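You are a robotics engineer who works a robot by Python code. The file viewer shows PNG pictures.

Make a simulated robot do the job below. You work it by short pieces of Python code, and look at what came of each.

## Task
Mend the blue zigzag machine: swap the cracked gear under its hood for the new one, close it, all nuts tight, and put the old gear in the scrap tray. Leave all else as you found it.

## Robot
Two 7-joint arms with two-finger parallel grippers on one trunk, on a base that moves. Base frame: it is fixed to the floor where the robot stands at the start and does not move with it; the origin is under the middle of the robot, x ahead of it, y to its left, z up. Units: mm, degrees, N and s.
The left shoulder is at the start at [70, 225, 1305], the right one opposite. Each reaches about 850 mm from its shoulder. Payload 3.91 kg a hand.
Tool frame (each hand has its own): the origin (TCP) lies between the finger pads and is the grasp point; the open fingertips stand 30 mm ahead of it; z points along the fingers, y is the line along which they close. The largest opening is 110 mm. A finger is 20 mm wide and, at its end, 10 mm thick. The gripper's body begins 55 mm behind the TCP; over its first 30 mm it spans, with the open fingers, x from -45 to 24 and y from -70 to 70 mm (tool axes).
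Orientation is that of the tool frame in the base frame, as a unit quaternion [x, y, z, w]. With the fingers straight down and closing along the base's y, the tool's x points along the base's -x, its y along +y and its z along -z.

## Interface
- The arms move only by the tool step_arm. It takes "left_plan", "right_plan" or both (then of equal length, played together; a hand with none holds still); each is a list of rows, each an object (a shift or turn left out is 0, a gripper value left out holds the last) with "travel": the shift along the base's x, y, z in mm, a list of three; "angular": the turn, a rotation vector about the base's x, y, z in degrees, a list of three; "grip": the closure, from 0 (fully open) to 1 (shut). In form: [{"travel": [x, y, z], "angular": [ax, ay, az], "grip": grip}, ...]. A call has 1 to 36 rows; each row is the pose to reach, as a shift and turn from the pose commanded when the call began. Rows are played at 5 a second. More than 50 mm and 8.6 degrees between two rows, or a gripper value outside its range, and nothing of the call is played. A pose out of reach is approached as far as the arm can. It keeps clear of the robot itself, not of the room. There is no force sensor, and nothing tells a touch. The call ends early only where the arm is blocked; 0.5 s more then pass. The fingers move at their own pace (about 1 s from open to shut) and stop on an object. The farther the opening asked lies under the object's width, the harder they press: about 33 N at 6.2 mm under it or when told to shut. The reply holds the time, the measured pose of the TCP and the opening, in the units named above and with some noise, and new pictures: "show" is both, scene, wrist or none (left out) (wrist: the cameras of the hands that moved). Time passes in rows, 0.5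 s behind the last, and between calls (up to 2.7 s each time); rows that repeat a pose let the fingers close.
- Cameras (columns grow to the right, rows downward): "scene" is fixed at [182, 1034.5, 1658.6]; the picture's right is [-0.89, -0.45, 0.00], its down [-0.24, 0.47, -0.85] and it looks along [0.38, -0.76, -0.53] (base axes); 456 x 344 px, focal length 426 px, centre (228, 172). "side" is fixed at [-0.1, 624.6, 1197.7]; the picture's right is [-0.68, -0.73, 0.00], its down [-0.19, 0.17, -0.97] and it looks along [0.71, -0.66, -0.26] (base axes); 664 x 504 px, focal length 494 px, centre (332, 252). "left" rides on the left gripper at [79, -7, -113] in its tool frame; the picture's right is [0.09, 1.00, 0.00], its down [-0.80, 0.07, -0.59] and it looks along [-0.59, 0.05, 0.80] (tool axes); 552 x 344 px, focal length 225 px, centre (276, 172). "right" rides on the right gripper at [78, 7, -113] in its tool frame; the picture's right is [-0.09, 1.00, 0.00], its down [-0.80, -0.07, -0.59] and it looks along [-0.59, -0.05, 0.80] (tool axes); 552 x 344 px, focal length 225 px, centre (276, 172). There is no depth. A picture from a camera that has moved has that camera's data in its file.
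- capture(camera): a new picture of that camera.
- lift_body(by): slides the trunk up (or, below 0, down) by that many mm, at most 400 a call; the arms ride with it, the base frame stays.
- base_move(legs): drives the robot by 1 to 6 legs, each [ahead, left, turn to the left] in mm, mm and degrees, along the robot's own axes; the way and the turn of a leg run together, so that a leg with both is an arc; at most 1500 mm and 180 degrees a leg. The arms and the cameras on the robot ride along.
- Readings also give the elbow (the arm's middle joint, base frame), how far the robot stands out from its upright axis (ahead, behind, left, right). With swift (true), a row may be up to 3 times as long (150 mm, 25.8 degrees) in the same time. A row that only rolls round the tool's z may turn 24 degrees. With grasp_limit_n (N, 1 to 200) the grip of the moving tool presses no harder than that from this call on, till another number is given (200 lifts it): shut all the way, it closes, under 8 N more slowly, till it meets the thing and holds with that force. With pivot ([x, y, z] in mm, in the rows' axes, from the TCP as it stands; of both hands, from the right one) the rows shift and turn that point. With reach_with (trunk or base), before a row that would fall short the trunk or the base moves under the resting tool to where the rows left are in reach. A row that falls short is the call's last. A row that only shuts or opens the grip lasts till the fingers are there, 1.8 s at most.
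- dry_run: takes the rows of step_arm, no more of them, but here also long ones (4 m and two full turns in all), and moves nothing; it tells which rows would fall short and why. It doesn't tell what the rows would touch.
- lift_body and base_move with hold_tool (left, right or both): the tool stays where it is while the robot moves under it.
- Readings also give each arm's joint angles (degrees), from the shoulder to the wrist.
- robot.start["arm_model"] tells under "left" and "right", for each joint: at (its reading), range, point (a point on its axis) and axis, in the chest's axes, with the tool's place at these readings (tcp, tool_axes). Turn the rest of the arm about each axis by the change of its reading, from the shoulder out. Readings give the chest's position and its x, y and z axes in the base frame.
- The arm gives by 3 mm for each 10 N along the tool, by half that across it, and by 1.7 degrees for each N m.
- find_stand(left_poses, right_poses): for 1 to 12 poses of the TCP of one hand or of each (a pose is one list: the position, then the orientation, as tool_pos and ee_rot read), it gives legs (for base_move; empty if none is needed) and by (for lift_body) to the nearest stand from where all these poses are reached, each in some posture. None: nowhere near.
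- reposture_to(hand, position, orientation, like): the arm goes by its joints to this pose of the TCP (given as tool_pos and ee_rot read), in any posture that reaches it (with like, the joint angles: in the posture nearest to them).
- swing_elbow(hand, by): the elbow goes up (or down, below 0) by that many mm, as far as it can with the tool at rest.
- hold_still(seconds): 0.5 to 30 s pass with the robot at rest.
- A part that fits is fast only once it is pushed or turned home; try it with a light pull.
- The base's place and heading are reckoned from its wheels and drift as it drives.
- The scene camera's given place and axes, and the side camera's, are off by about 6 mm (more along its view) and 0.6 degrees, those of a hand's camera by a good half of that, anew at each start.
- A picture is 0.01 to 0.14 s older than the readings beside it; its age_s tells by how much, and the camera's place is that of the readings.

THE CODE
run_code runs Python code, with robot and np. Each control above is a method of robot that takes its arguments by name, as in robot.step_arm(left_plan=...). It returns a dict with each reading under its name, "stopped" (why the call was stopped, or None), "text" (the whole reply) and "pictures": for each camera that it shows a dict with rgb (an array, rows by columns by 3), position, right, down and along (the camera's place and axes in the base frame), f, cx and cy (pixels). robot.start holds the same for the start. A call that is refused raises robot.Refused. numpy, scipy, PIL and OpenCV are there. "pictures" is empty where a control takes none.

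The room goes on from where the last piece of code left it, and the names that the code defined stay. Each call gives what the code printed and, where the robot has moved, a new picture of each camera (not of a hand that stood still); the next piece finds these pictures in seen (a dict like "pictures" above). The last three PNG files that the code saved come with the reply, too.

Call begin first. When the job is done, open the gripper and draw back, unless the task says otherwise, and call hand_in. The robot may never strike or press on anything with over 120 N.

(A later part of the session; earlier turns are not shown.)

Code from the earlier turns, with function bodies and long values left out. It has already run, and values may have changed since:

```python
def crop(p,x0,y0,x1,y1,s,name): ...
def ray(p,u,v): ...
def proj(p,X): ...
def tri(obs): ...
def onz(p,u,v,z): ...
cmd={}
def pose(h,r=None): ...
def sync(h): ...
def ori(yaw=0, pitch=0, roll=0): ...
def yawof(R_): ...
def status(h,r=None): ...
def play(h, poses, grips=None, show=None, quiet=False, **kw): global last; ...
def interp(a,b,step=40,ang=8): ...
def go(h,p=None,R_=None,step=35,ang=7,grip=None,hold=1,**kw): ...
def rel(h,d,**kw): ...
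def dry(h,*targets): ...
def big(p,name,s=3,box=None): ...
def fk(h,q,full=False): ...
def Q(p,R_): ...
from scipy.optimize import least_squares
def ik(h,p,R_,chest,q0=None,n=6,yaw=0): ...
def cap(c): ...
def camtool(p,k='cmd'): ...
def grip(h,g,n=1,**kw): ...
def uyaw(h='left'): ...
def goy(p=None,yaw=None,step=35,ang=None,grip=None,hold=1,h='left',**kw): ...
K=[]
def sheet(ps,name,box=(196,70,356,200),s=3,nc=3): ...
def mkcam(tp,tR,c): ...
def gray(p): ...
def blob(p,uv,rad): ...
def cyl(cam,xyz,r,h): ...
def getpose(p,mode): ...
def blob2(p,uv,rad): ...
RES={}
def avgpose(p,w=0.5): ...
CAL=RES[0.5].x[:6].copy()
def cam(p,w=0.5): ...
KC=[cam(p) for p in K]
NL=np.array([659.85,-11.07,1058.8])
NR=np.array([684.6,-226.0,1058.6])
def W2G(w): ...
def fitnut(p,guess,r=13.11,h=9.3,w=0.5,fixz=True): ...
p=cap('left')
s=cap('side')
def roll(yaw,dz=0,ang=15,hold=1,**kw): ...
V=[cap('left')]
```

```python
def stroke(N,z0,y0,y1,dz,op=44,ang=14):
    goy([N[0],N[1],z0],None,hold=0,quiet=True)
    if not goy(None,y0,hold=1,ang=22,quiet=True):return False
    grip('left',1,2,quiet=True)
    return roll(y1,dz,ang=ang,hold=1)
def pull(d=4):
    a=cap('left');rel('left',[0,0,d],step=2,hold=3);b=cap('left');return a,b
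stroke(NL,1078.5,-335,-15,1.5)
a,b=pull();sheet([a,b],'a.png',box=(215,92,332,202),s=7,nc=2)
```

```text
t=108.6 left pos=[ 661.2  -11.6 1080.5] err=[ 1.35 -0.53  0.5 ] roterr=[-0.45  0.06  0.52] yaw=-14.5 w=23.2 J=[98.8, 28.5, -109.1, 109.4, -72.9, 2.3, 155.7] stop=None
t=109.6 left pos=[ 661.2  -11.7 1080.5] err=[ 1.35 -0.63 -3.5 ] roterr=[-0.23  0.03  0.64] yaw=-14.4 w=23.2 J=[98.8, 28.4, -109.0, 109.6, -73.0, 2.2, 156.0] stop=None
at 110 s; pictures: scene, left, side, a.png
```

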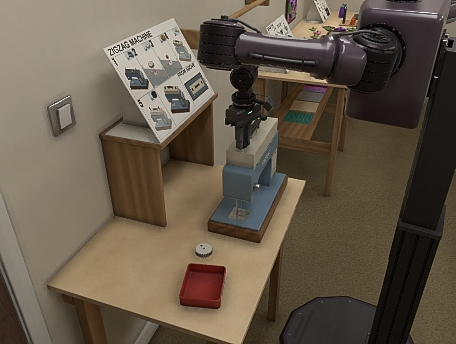

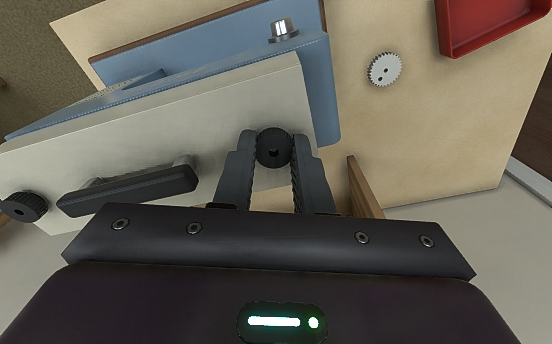

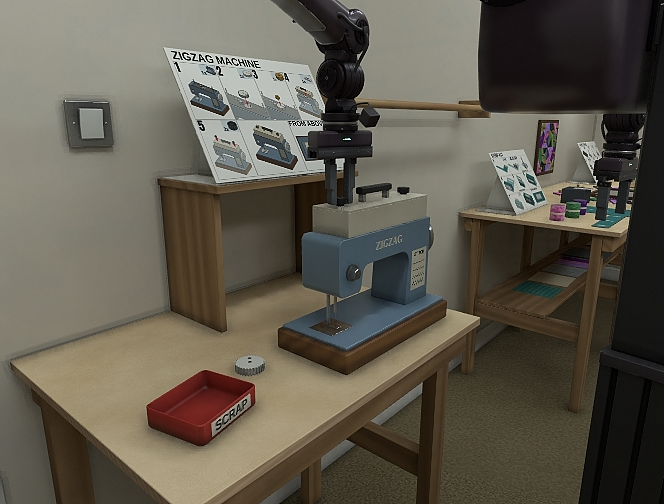

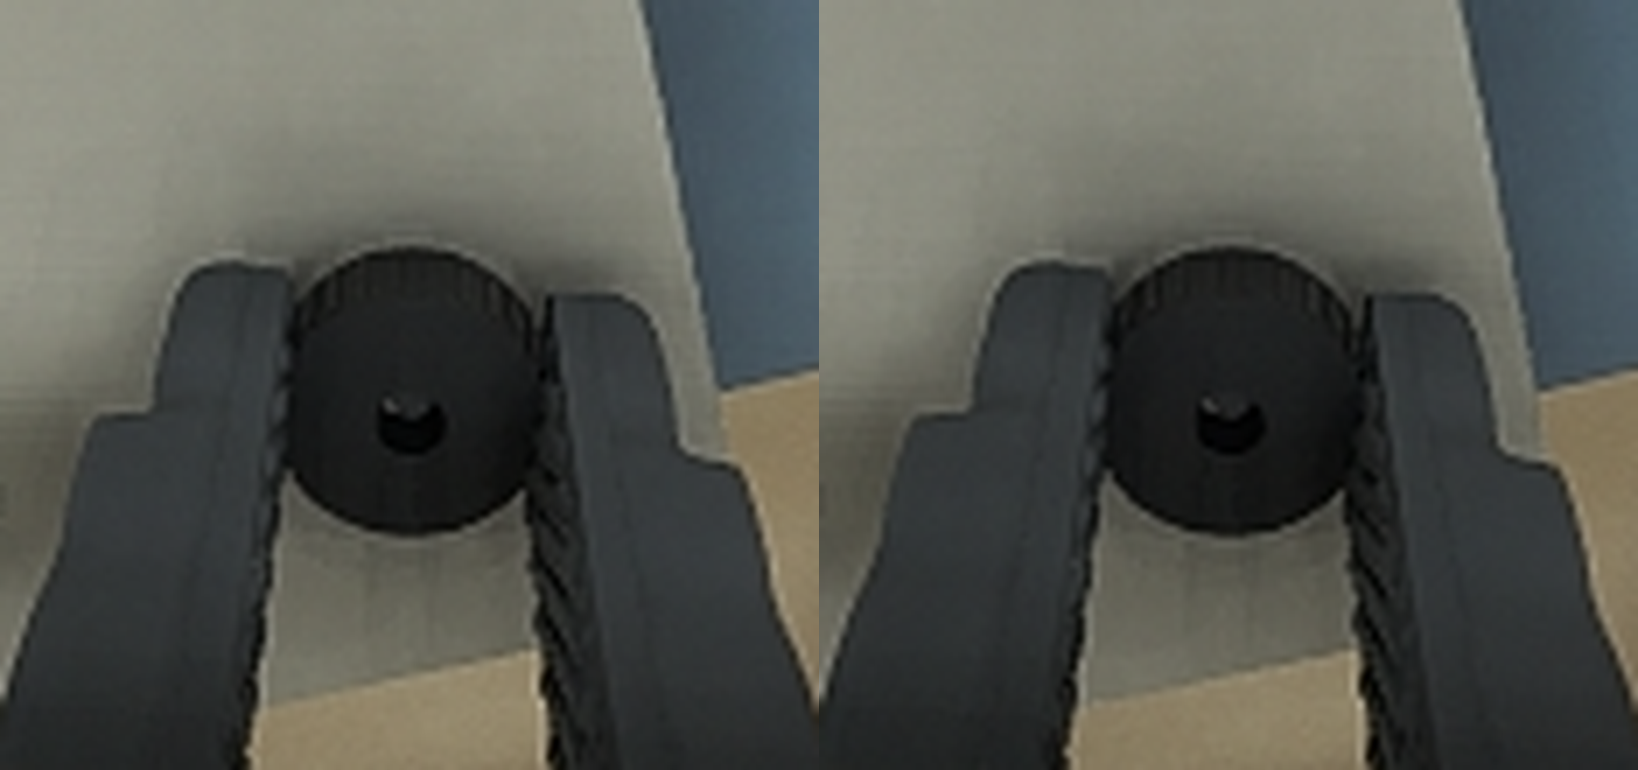

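```python
def isfree(d=4):
    z0=pose('left')[0][2];rel('left',[0,0,d],step=2,hold=3,quiet=True);z1=pose('left')[0][2]
    print('pull',z0,z1);return z1-z0>d*0.55
rel('left',[0,0,-4],step=2,quiet=True)
zz=1079.3;V=[];turnsL=635
for k in range(2):
    grip('left',W2G(44),1,quiet=True)
    if not stroke(NL,zz,-335,-15,1.5):break
    turnsL+=320
    fr=isfree();V.append(cap('left'))
    if fr:print('free');break
    rel('left',[0,0,-4],step=2,quiet=True);zz+=1.1
sheet(V,'a.png',box=(215,92,332,202),s=7,nc=2)
```

```text
t=121.5 left pos=[ 660.9  -11.4 1079. ] err=[ 1.05 -0.33 -1.8 ] roterr=[-0.2   0.26  0.41] yaw=-14.6 w=23.1 J=[99.2, 27.9, -110.3, 109.1, -71.9, 2.6, 155.6] stop=None
pull 1079.0 1079.0
t=134.3 left pos=[ 661.5  -11.5 1081.7] err=[ 1.65 -0.43 -0.2 ] roterr=[-0.26 -0.2   0.07] yaw=-14.9 w=23.0 J=[98.1, 28.3, -109.2, 109.3, -72.7, 1.4, 155.4] stop=None
pull 1081.7 1081.7
at 136 s; pictures: scene, side, a.png
```

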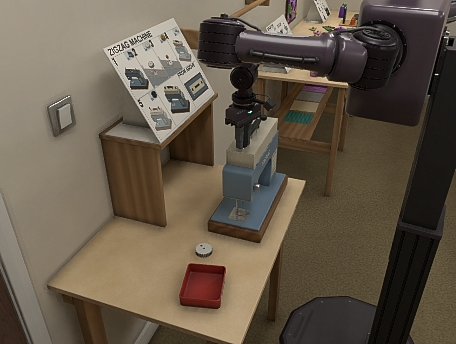

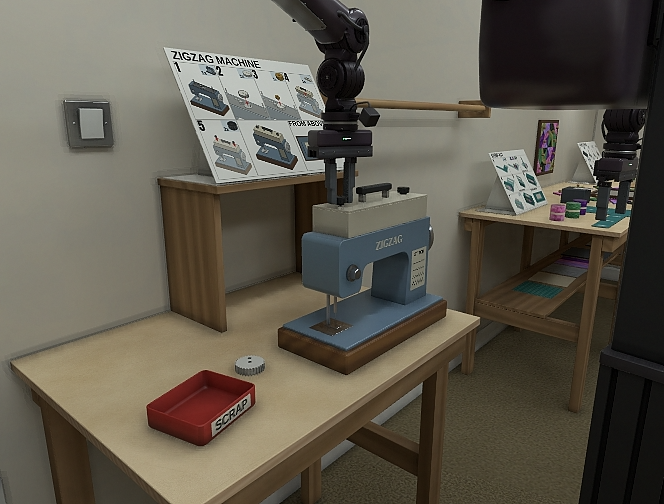

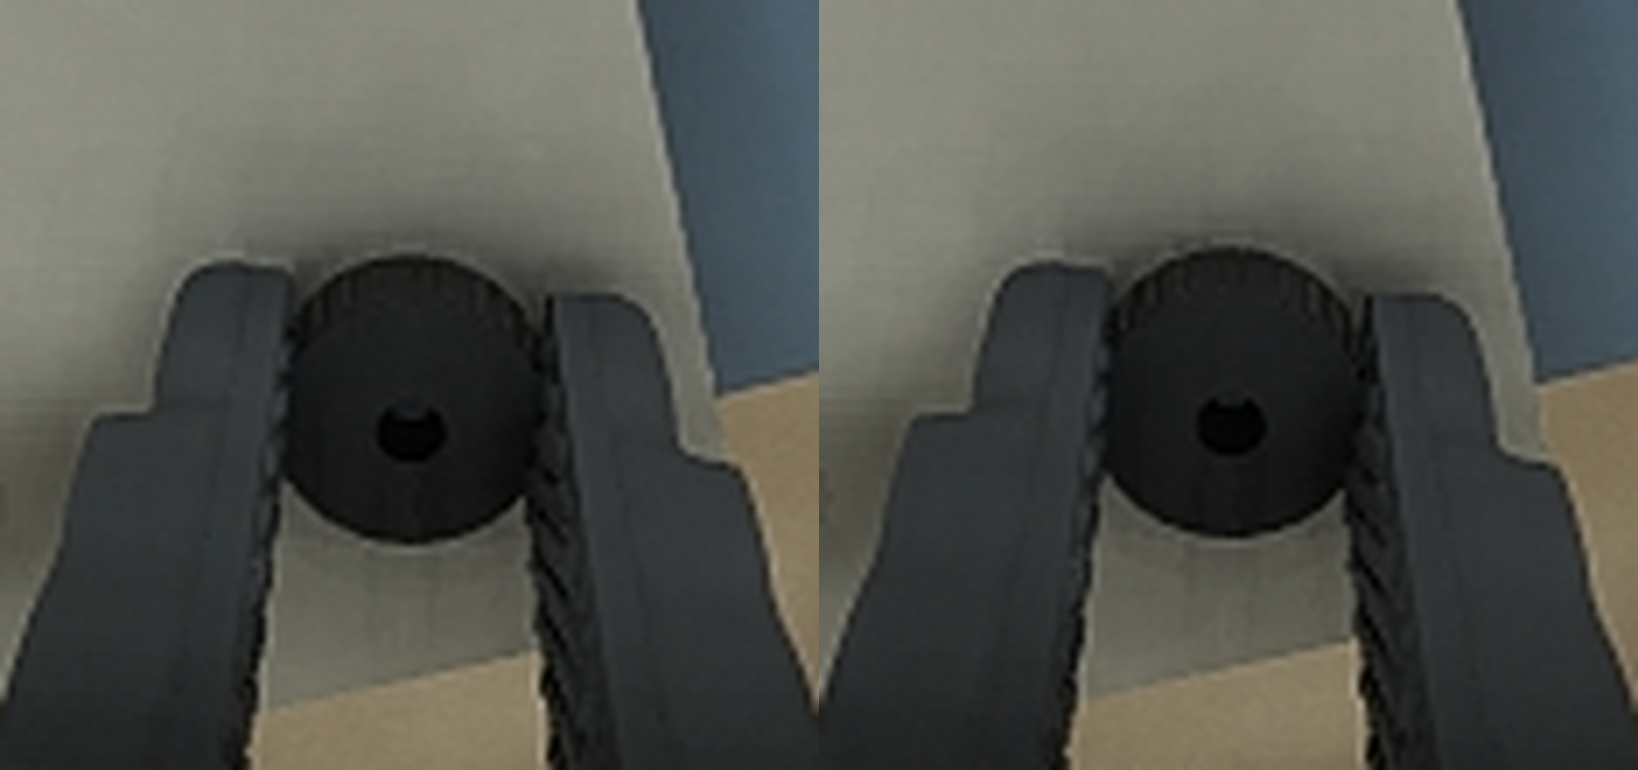

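```python
def nutz(N,**kw):
    # height from the outline, with the axis known
    p=cap('left');c=cam(p);r=kw.get('r',13.11);h=kw.get('h',9.3)
    g=np.array(N,float);uv=proj(c,g-[0,0,h/2]);d=np.linalg.norm(g-c['position'])
    s=blob2(p,uv,225*(r+1)/d*1.1+3)
    if s is None:return None
    rr=least_squares(lambda x:cyl(c,x,r,h)-s,g,loss='soft_l1',f_scale=.3);return rr.x
V=[]
for k in range(3):
    grip('left',W2G(48),1,quiet=True);print(nutz(NL+[0,0,zz-1077.5]))
    if not stroke(NL,zz,-335,-15,1.5):break
    turnsL+=320
    fr=isfree();V.append(cap('left'))
    if fr:print('free',turnsL,zz);break
    rel('left',[0,0,-4],step=2,quiet=True);zz+=0.9
sheet(V,'a.png',box=(235,102,312,192),s=7,nc=3)
```

```text
[ 659.75  -11.33 1062.8 ]
t=147.3 left pos=[ 660.3  -11.1 1083.6] err=[ 0.45 -0.03  0.6 ] roterr=[-0.45  0.06  0.3 ] yaw=-14.7 w=23.1 J=[99.5, 28.3, -109.6, 109.6, -72.5, 3.0, 155.8] stop=None
pull 1083.6 1087.0
free 1595 1081.4999999999998
at 148 s; pictures: scene, left, side, a.png
```

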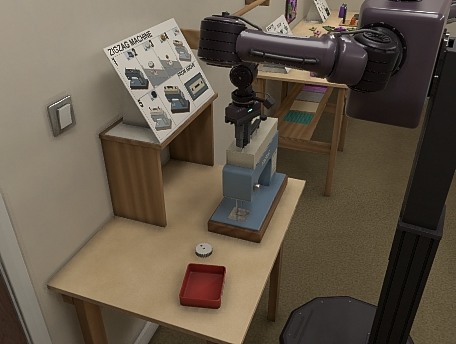

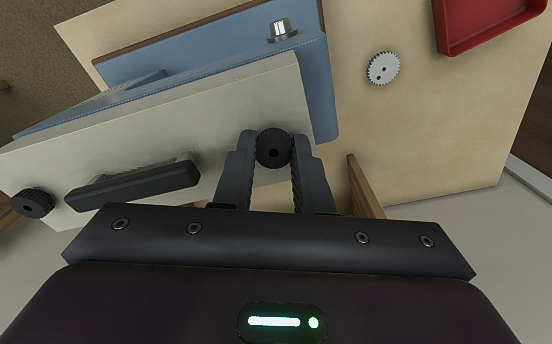

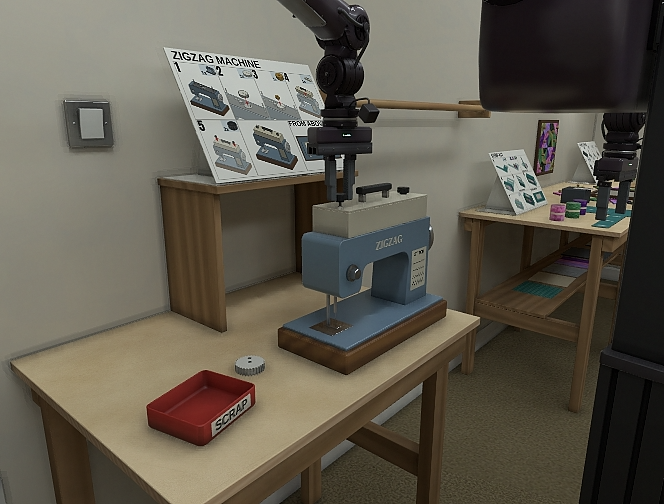

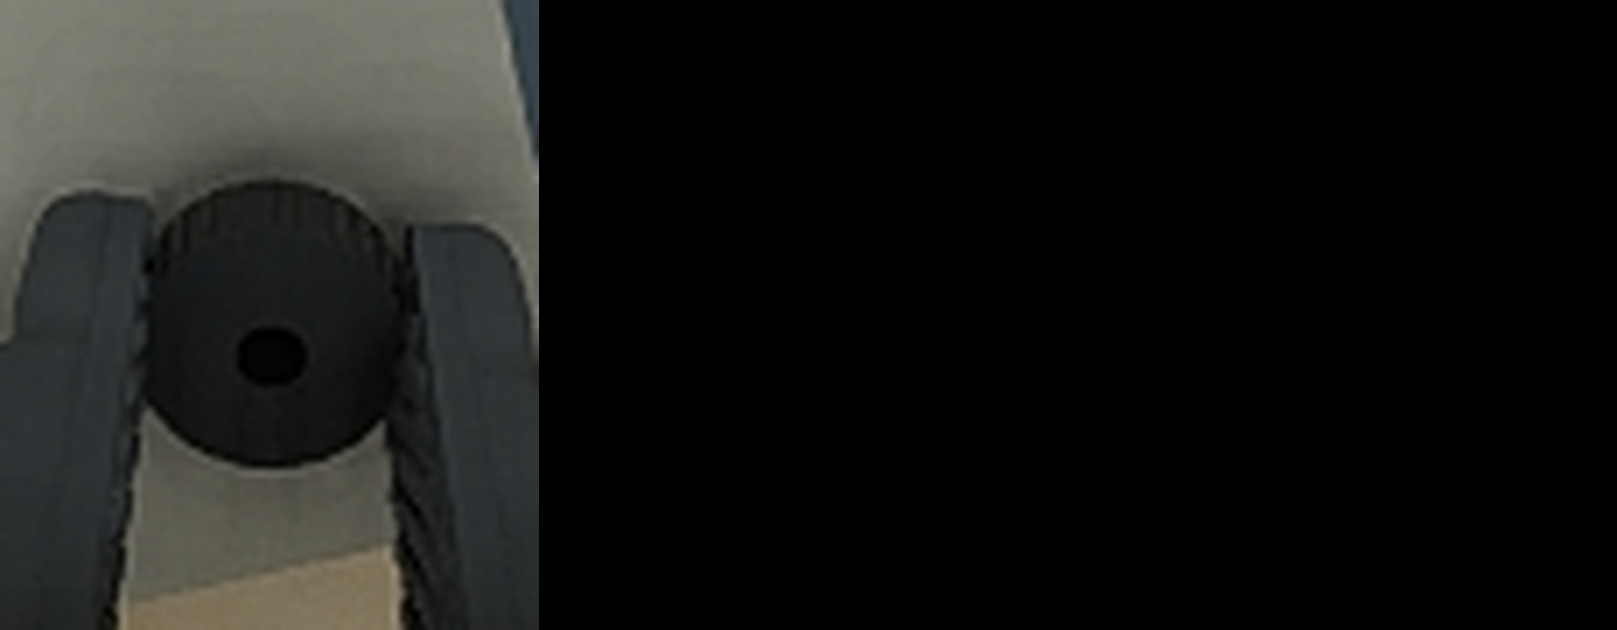

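```python
rel('left',[0,0,14],step=3,hold=1);rel('left',[0,0,25],step=12,hold=2)
p=cap('left');big(p,'a.png',7,(215,80,332,192));HN=[p]
r=dry('left',([620,170,1120],ori(-15)),([585,155,900],ori(-15)),([585,155,795],ori(-15)))
if 'every' in r['text']:
    goy([620,170,1120],-15,hold=0) and goy([585,155,900],-15,hold=2)
    T1=cap('left')
    goy([585,155,830],-15,step=20,hold=2);T2=cap('left')
    big(T1,'b.png',3,(100,0,552,220));big(T2,'c.png',3,(100,0,552,220))
```

```text
t=149.8 left pos=[ 661.8  -10.5 1100.6] err=[ 1.95  0.57 -0.4 ] roterr=[-0.31  0.27  0.07] yaw=-14.9 w=23.1 J=[103.9, 27.7, -111.3, 110.6, -71.6, 6.5, 156.8] stop=None
t=150.9 left pos=[ 660.8   -9.6 1125.5] err=[ 0.95  1.47 -0.5 ] roterr=[-0.31  0.27  0.07] yaw=-14.9 w=23.1 J=[108.5, 27.8, -111.8, 111.9, -71.7, 10.5, 157.8] stop=None
every row is in reach
t=152.7 left pos=[ 620.1  170.1 1119.2] err=[ 0.1  0.1 -0.8] roterr=[-0.31  0.27 -0.06] yaw=-15.1 w=23.1 J=[116.0, 64.2, -122.1, 125.7, -76.6, 4.4, 134.0] stop=None
t=154.9 left pos=[587.2 156.  899.9] err=[ 2.2  1.  -0.1] roterr=[-0.33  0.16  0.07] yaw=-14.9 w=23.1 J=[76.7, 54.5, -123.0, 108.1, -49.3, -19.6, 123.7] stop=None
t=156.8 left pos=[586.2 155.6 829.3] err=[ 1.2  0.6 -0.7] roterr=[-0.31  0.27  0.07] yaw=-14.9 w=23.1 J=[68.3, 47.3, -125.1, 96.2, -39.7, -19.0, 119.8] stop=None
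at 157 s; pictures: scene, left, side, a.png, b.png, c.png
```

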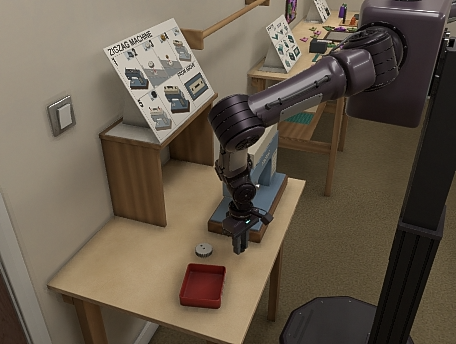

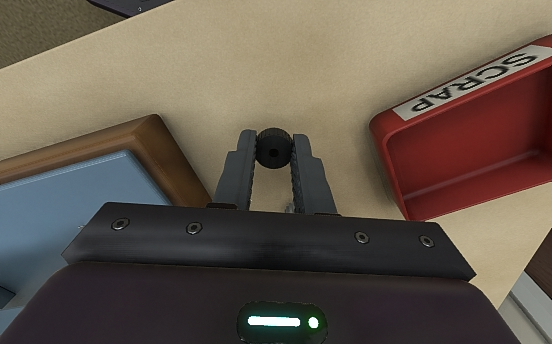

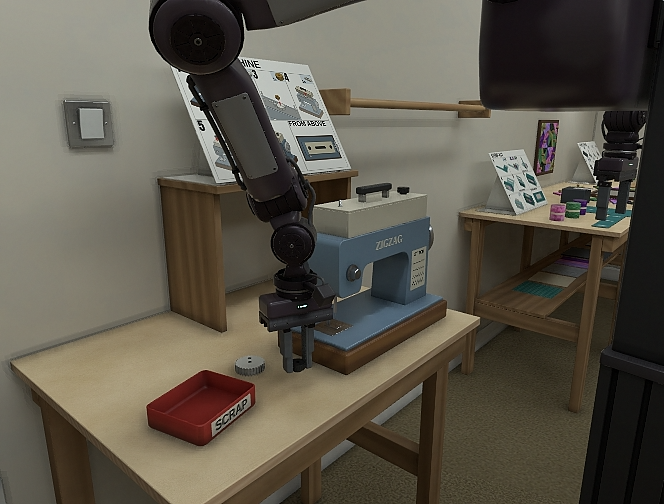

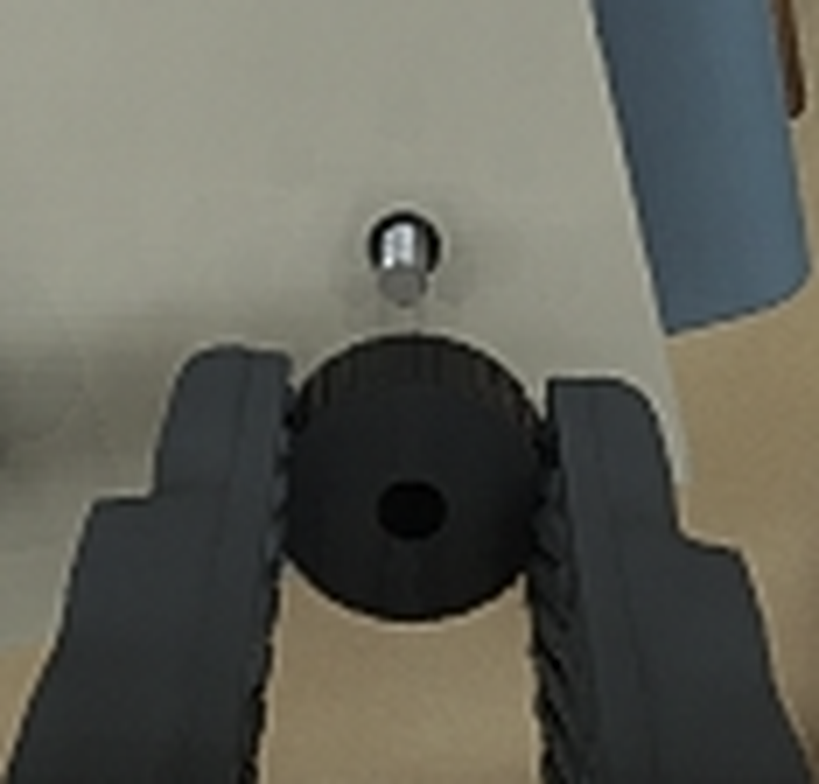

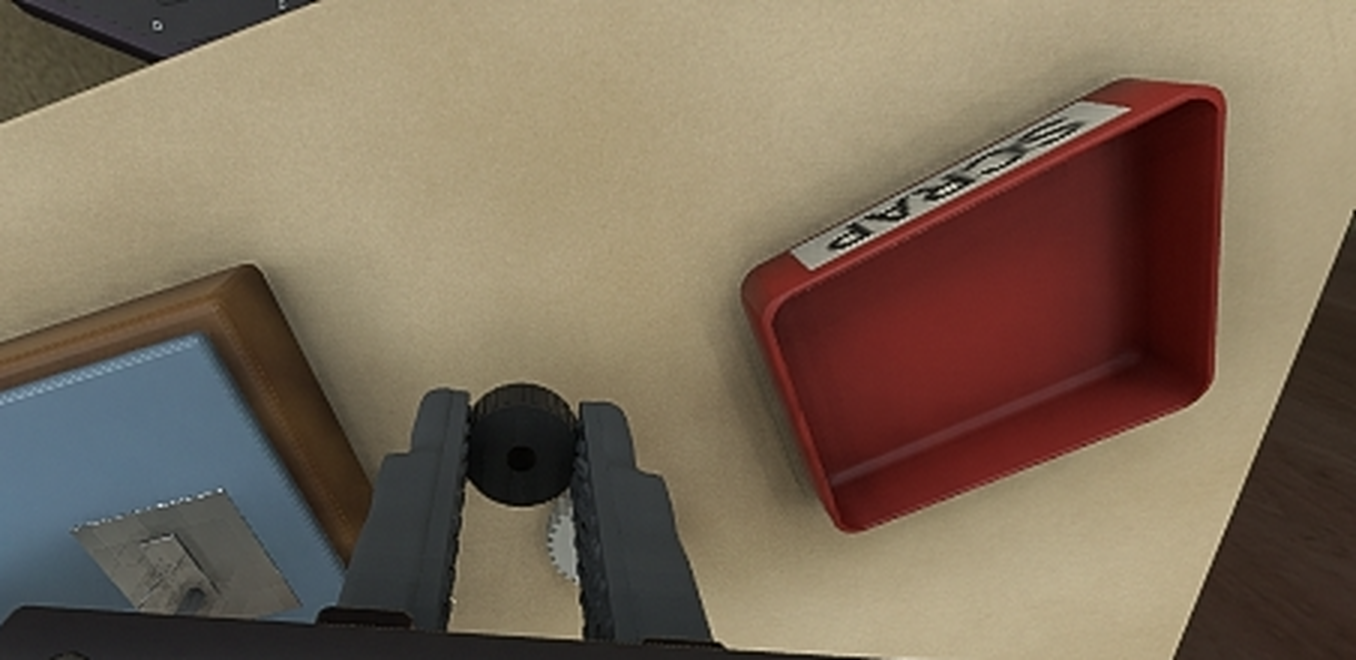

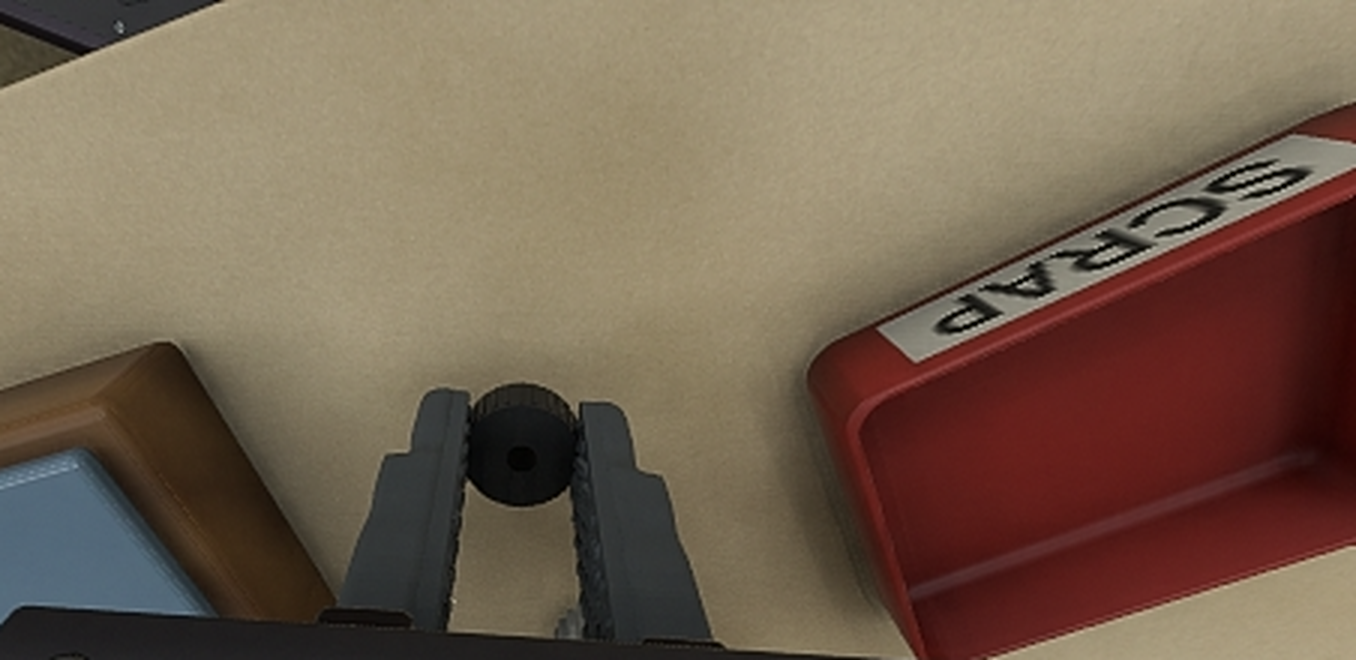

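```python
print(tri([(cam(T1),100+250/3,265/3),(cam(T2),100+170/3,343/3)]))
def touchdown(zmin,step=1.5,lag=1.6,verbose=True,hold=2):
    log=[]
    while cmd['left'][0][2]-step>=zmin-1e-6:
        if not rel('left',[0,0,-step],hold=hold,quiet=True):break
        z=pose('left')[0][2];log.append((round(cmd['left'][0][2],1),z))
        if len(log)>=3 and abs(log[-1][1]-log[-2][1])<0.3*step and abs(log[-1][1]-log[-3][1])<1.2*step:break
    if verbose:print(log)
    return log
goy([585,155,801],-15,step=8,hold=2)
lg=touchdown(786)
```

```text
(array([564.15,  59.18, 756.76]), [[0.4, 0.4], [-0.5, -0.4]])
t=158.2 left pos=[586.  154.5 801.2] err=[ 1.  -0.5  0.2] roterr=[-0.31  0.27  0.07] yaw=-14.9 w=23.1 J=[63.1, 44.8, -122.8, 90.4, -37.5, -18.7, 117.3] stop=None
[(np.float64(799.5), np.float64(797.9)), (np.float64(798.0), np.float64(799.5)), (np.float64(796.5), np.float64(796.4)), (np.float64(795.0), np.float64(796.0)), (np.float64(793.5), np.float64(794.0)), (np.float64(792.0), np.float64(792.3)), (np.float64(790.5), np.float64(792.3))]
at 163 s; pictures: scene, left, side
```

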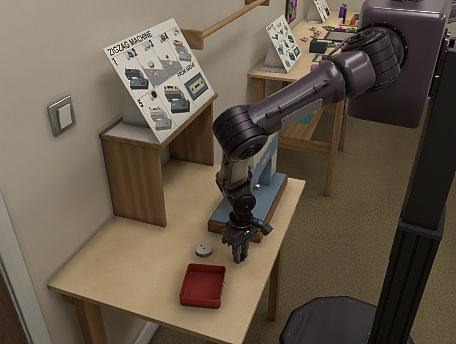

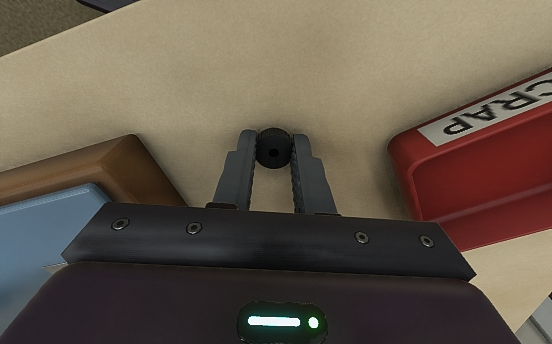

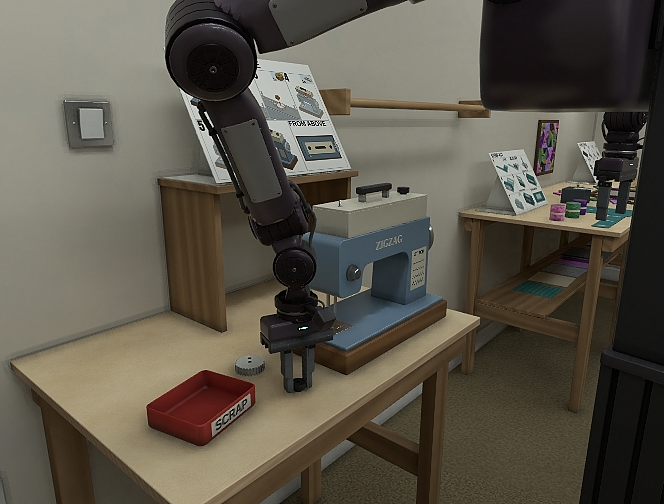

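```python
goy([585,155,791.8],hold=1,quiet=True)
grip('left',W2G(50),1)
TZ=759.5
print(nutz([585,155,TZ+14]))
goy([585,155,830],step=12,hold=2,quiet=True);print(nutz([585,155,TZ+14]))
SL=np.array([585,155,791.8])
goy([600,165,1000],-40,hold=0) and goy([630,150,1135],-84,hold=0) and goy([NR[0],NR[1],1135],-120,hold=0)
goy([NR[0],NR[1],1105],-120,hold=1,quiet=True)
out=[]
for y in(-120,-230,-335):
    goy(None,y,hold=2);out.append(nutz(NR));print(out[-1])
```

```text
t=164.5 left pos=[586.6 155.1 791.7] err=[ 1.6  0.1 -0.1] roterr=[-0.2   0.26  0.07] yaw=-14.9 w=50.3 J=[61.8, 43.8, -122.6, 88.5, -36.7, -18.5, 116.8] stop=None
[585.72 155.42 774.11]
[585.74 155.31 773.25]
t=167.3 left pos=[ 602.5  164.7 1001.7] err=[ 2.5 -0.3  1.7] roterr=[0.25 0.03 0.23] yaw=-39.8 w=50.3 J=[88.8, 62.5, -116.7, 119.3, -65.7, -13.7, 104.3] stop=None
t=169.0 left pos=[ 631.5  151.5 1134. ] err=[ 1.5  1.5 -1. ] roterr=[0.15 0.17 0.32] yaw=-83.7 w=50.3 J=[116.8, 59.2, -120.0, 124.7, -77.1, 7.2, 69.2] stop=None
t=171.7 left pos=[ 686.9 -228.3 1134.3] err=[ 2.3 -2.3 -0.7] roterr=[-0.03  0.51  0.16] yaw=-119.8 w=50.3 J=[108.8, -14.4, -113.0, 73.6, -68.1, 25.4, 59.4] stop=None
t=173.3 left pos=[ 687.6 -225.6 1104.3] err=[ 3.   0.4 -0.7] roterr=[0.03 0.41 0.26] yaw=-119.7 w=50.3 J=[105.3, -14.8, -115.0, 72.7, -66.1, 22.8, 59.4] stop=None
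None
t=176.0 left pos=[ 685. -225. 1105.] err=[0.4 1.  0. ] roterr=[0.15 0.06 0.2 ] yaw=130.2 w=50.3 J=[110.5, -16.5, -120.3, 75.5, -59.0, 27.7, -45.2] stop=None
[ 684.74 -226.01 1059.34]
t=177.9 left pos=[ 685.5 -225.5 1102.6] err=[ 0.9  0.5 -2.4] roterr=[-0.02  0.11  0.18] yaw=25.2 w=50.3 J=[112.8, -17.4, -123.3, 76.9, -54.3, 29.7, -147.2] stop=None
[ 685.03 -226.13 1058.79]
at 178 s; pictures: scene, left, side
```

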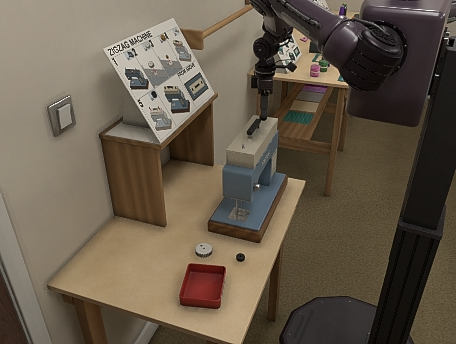

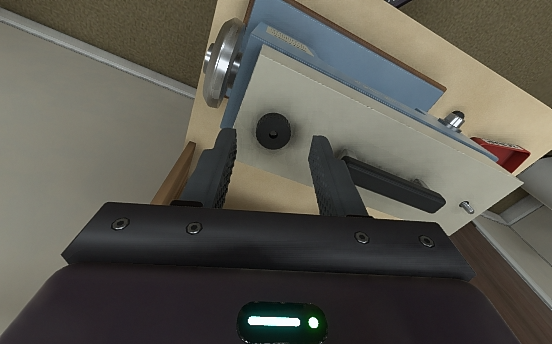

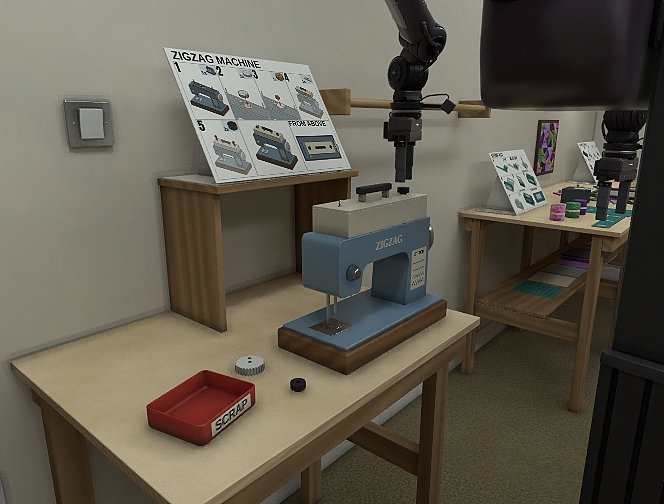

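```python
def nutc(N,w=0,r=13.11,h=9.3,p=None):
    # nut's top centre in the commanded frame
    p=p or cap('left');c=cam(p,w)
    g=np.array(N,float);uv=proj(c,g-[0,0,h/2]);d=np.linalg.norm(g-c['position'])
    for k in(1.1,1.0,1.25):
        s=blob2(p,uv,225*(r+1)/d*k+3)
        if s is not None:break
    if s is None:return None
    rr=least_squares(lambda x:cyl(c,x,r,h)-s,g,loss='soft_l1',f_scale=.3);return rr.x
goy([NR[0],NR[1],1077.5],step=7,hold=3)
x=nutc(NR);print(x)
big(cap('left'),'b.png',7,(215,92,332,202))
NRc=NR.copy()
if x is not None and np.linalg.norm(x[:2]-NR[:2])<2: NRc[:2]=(x[:2]+NR[:2])/2
zz=1077.5;V=[];turnsR=0
for k in range(4):
    if k: grip('left',W2G(48),1,quiet=True);print(nutc(NR+[0,0,zz-1077.5]))
    if not stroke(NRc,zz,-335,-15,1.0,ang=10 if k==0 else 14):break
    turnsR+=320;V.append(cap('left'));zz+=0.9
sheet(V,'a.png',box=(235,102,312,192),s=5,nc=4)
```

```text
t=179.3 left pos=[ 686.1 -226.1 1077.9] err=[ 1.5 -0.1  0.4] roterr=[-0.22 -0.05  0.43] yaw=25.4 w=50.3 J=[109.5, -18.5, -125.5, 75.3, -52.7, 27.7, -147.1] stop=None
None
t=187.9 left pos=[ 685.4 -225.7 1078.3] err=[ 0.8  0.3 -0.2] roterr=[-0.21  0.14  0.18] yaw=-14.8 w=23.4 J=[91.9, -12.7, -104.4, 67.5, -76.6, 7.4, 156.2] stop=None
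[ 682.52 -226.53 1062.42]
t=199.1 left pos=[ 687.3 -226.3 1079.5] err=[ 2.7 -0.3  0.1] roterr=[-0.21  0.14  0.41] yaw=-14.6 w=23.2 J=[86.8, -13.4, -104.4, 63.9, -76.1, 3.3, 153.6] stop=None
[ 682.77 -226.82 1062.78]
t=210.6 left pos=[ 686.7 -224.8 1080.3] err=[ 2.1  1.2 -0. ] roterr=[-0.21  0.14  0.18] yaw=-14.8 w=23.2 J=[86.8, -13.0, -104.1, 64.5, -76.0, 2.9, 153.7] stop=None
[ 681.66 -226.31 1064.9 ]
t=221.7 left pos=[ 684.4 -225.3 1080.8] err=[-0.2  0.7 -0.4] roterr=[ 0.03  0.23 -0.06] yaw=-15.1 w=23.1 J=[87.7, -13.6, -105.6, 64.5, -75.3, 4.5, 154.1] stop=None
at 222 s; pictures: scene, left, side, b.png, a.png
```

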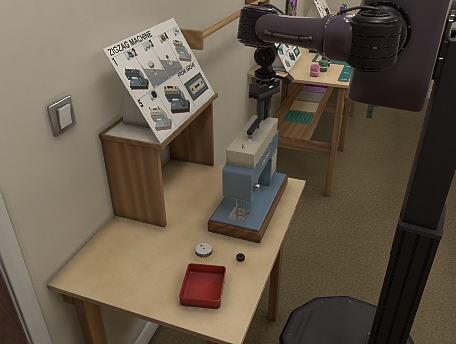

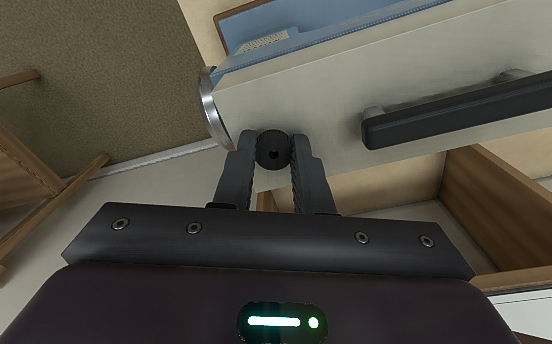

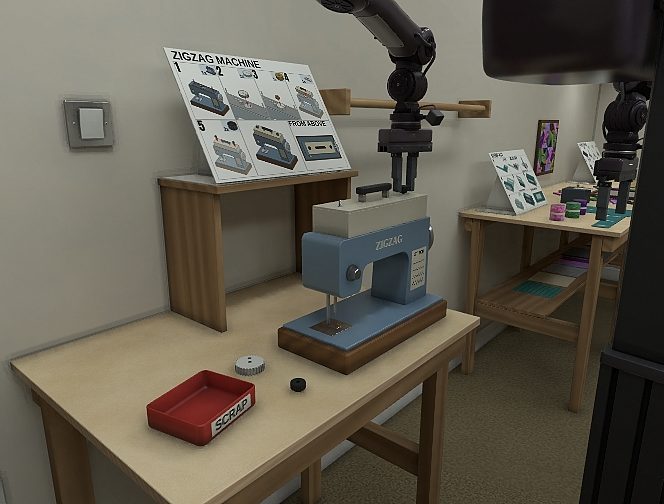

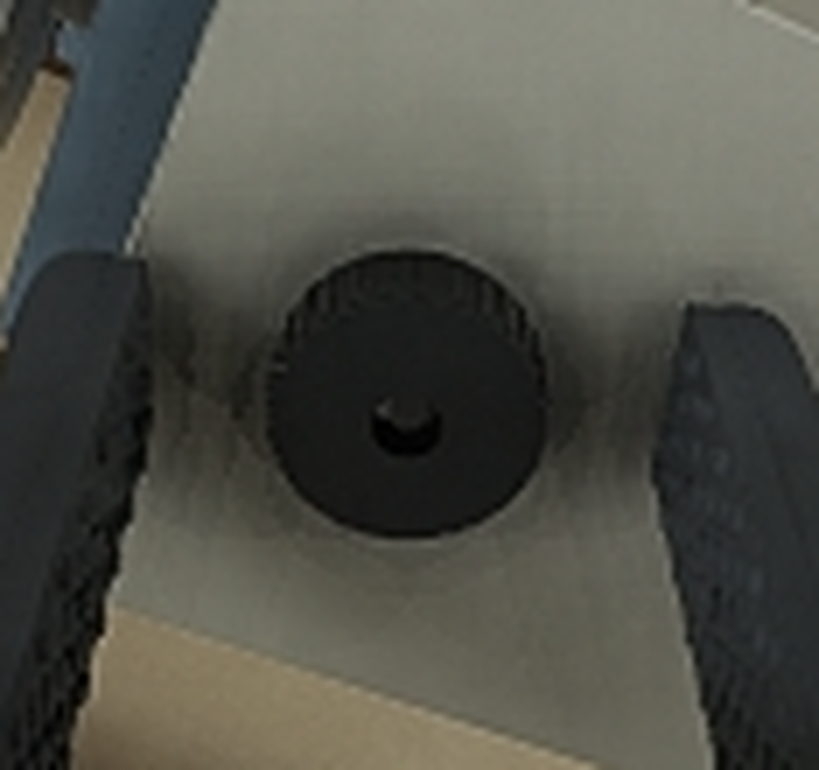

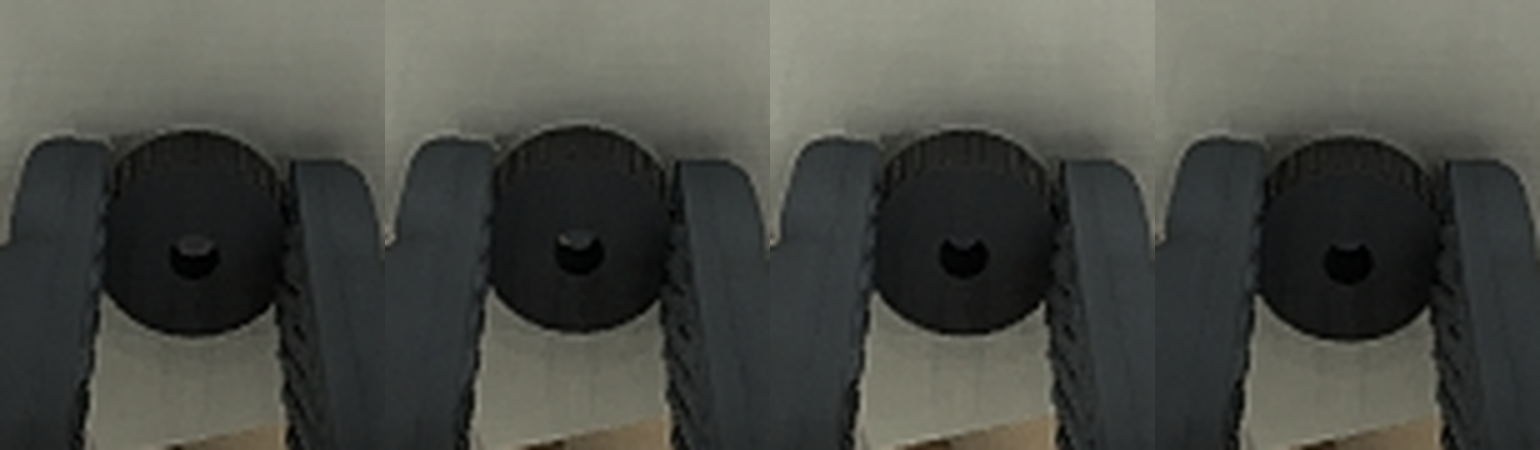

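```python
grip('left',W2G(48),1,quiet=True)
goy([NRc[0],NRc[1],1081.3],None,hold=0,quiet=True);goy(None,-335,hold=2,ang=22,quiet=True)
big(cap('left'),'b.png',7,(215,92,332,202))
grip('left',1,2)
rel('left',[0,0,3],step=1.5)
V=[]
for y in(-275,-215,-155,-95,-15):
    roll(y,0.15,ang=12);V.append(cap('left'))
print(isfree())
sheet(V,'a.png',box=(235,102,312,192),s=4,nc=5)
```

```text
t=227.6 left pos=[ 686.2 -225.2 1082.5] err=[1.6 0.8 1.2] roterr=[-0.39  0.15  0.18] yaw=25.2 w=24.0 J=[101.1, -18.1, -123.9, 71.0, -56.6, 21.6, -152.3] stop=None
t=228.3 left pos=[ 686.2 -225.2 1082.5] err=[ 1.6  0.8 -1.8] roterr=[-0.27  0.17  0.18] yaw=25.2 w=24.0 J=[101.2, -17.9, -123.7, 71.4, -56.7, 21.4, -152.1] stop=None
t=229.7 left pos=[ 686.2 -225.2 1083. ] err=[ 1.6   0.8  -1.45] roterr=[-0.16  0.01  0.13] yaw=85.1 w=23.1 J=[93.1, -14.9, -113.1, 67.4, -68.5, 11.6, -100.8] stop=None
t=231.1 left pos=[ 685.7 -225.9 1082.8] err=[ 1.1  0.1 -1.8] roterr=[-0.03 -0.11  0.45] yaw=145.4 w=23.1 J=[89.4, -13.9, -108.0, 65.6, -73.2, 6.7, -43.9] stop=None
t=232.5 left pos=[ 685.8 -226.  1082.9] err=[ 1.2   0.   -1.85] roterr=[0.04 0.36 0.29] yaw=-154.7 w=23.1 J=[91.0, -14.2, -109.7, 66.1, -71.9, 9.0, 17.1] stop=None
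t=234.0 left pos=[ 685.5 -226.1 1084.4] err=[ 0.9 -0.1 -0.5] roterr=[0.09 0.24 0.22] yaw=-94.8 w=23.1 J=[83.9, -12.8, -99.4, 62.7, -80.1, -1.4, 71.3] stop=None
t=235.7 left pos=[ 685.  -225.8 1087.1] err=[0.4  0.2  2.05] roterr=[-0.24 -0.08  0.3 ] yaw=-14.7 w=23.1 J=[84.1, -12.2, -99.3, 64.0, -79.8, -1.7, 151.9] stop=None
pull 1087.1 1090.1
True
at 237 s; pictures: scene, left, side, b.png, a.png
```

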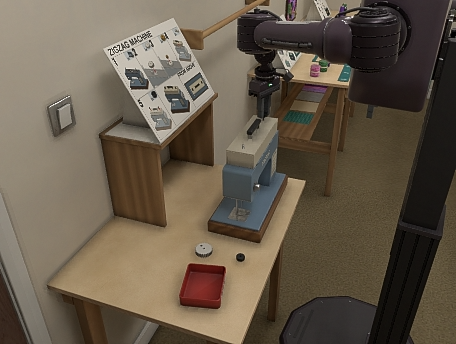

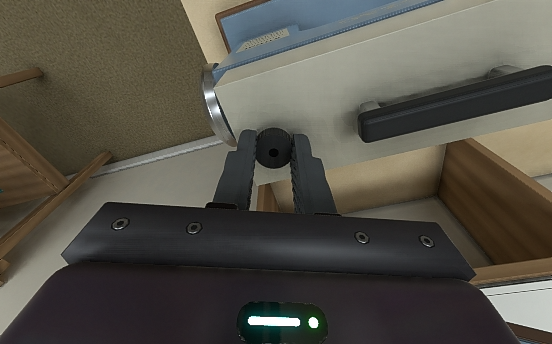

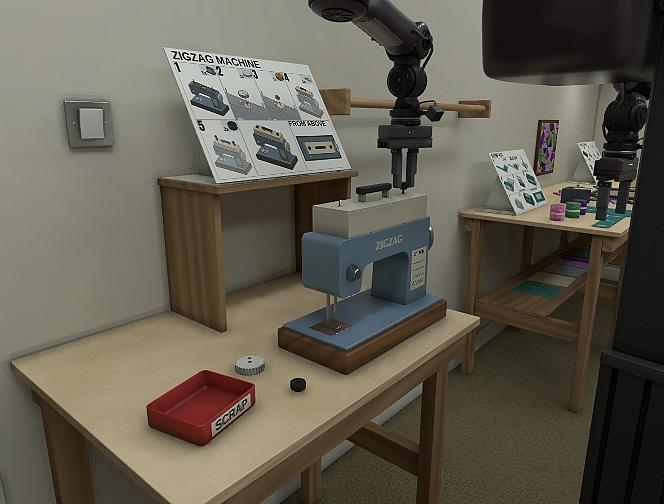

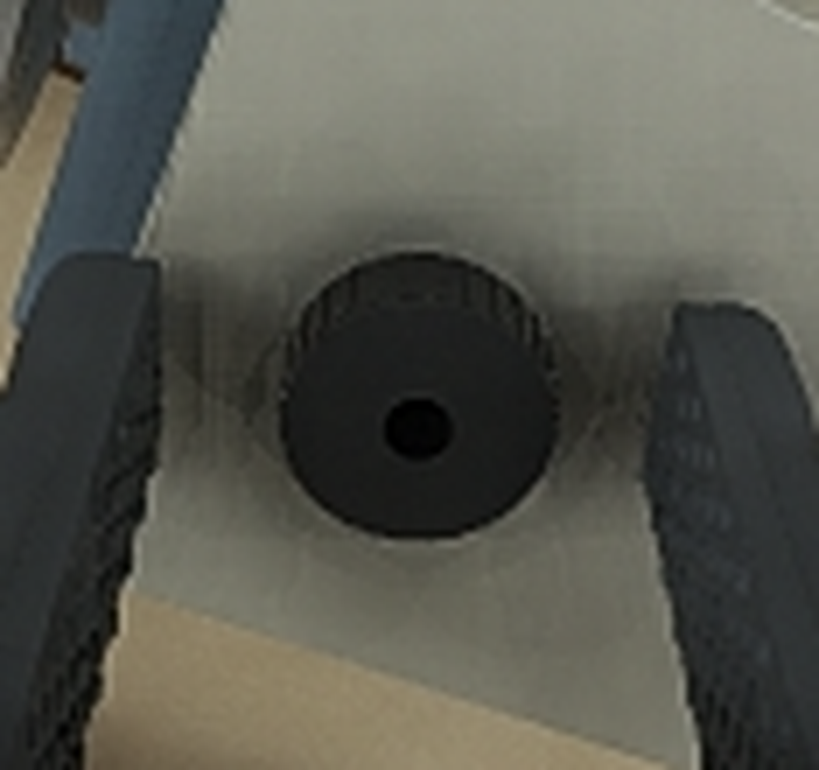

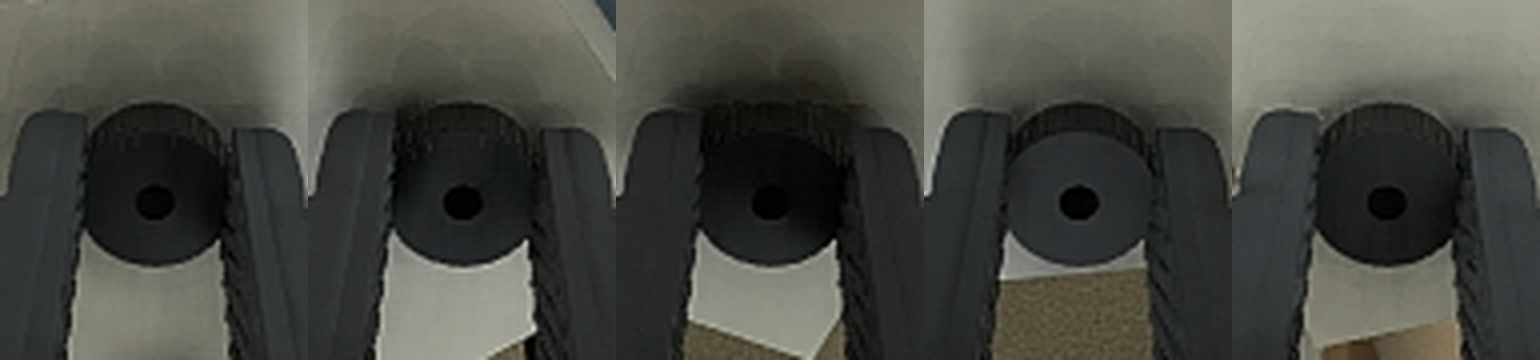

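```python
rel('left',[0,0,12],step=3,hold=1,quiet=True);goy([NRc[0],NRc[1],1126],step=12,hold=2)
p=cap('left');HN.append(p);big(p,'a.png',7,(215,80,332,192))
ok=goy([680,-200,1145],-25,hold=0,quiet=True) and goy([650,160,1140],-25,hold=0) and goy([638,150,900],-15,hold=0) and goy([638,150,800],-15,step=20,hold=2)
if ok: lg=touchdown(788)
```

```text
t=239.0 left pos=[ 685.5 -225.3 1127.6] err=[0.9 0.7 1.6] roterr=[-0.33  0.16 -0.06] yaw=-15.1 w=23.1 J=[87.9, -11.6, -95.5, 66.0, -84.1, 0.2, 152.9] stop=None
t=243.7 left pos=[ 650.2  162.3 1141.9] err=[0.2 2.3 1.9] roterr=[-0.17  0.27  0.04] yaw=-25.0 w=23.1 J=[112.6, 58.3, -122.3, 119.0, -73.2, 4.3, 123.2] stop=None
t=245.7 left pos=[638.6 149.8 899.5] err=[ 0.6 -0.2 -0.5] roterr=[-0.2   0.26  0.41] yaw=-14.6 w=23.1 J=[73.5, 44.6, -122.5, 92.6, -46.1, -13.2, 121.5] stop=None
t=247.2 left pos=[638.1 150.2 799.5] err=[ 0.1  0.2 -0.5] roterr=[-0.31  0.27  0.3 ] yaw=-14.7 w=23.1 J=[59.1, 34.6, -120.8, 71.7, -36.6, -10.2, 114.6] stop=None
[(np.float64(798.5), np.float64(798.0)), (np.float64(797.0), np.float64(795.8)), (np.float64(795.5), np.float64(794.3)), (np.float64(794.0), np.float64(793.6)), (np.float64(792.5), np.float64(794.4)), (np.float64(791.0), np.float64(794.4))]
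at 252 s; pictures: scene, left, side, a.png
```

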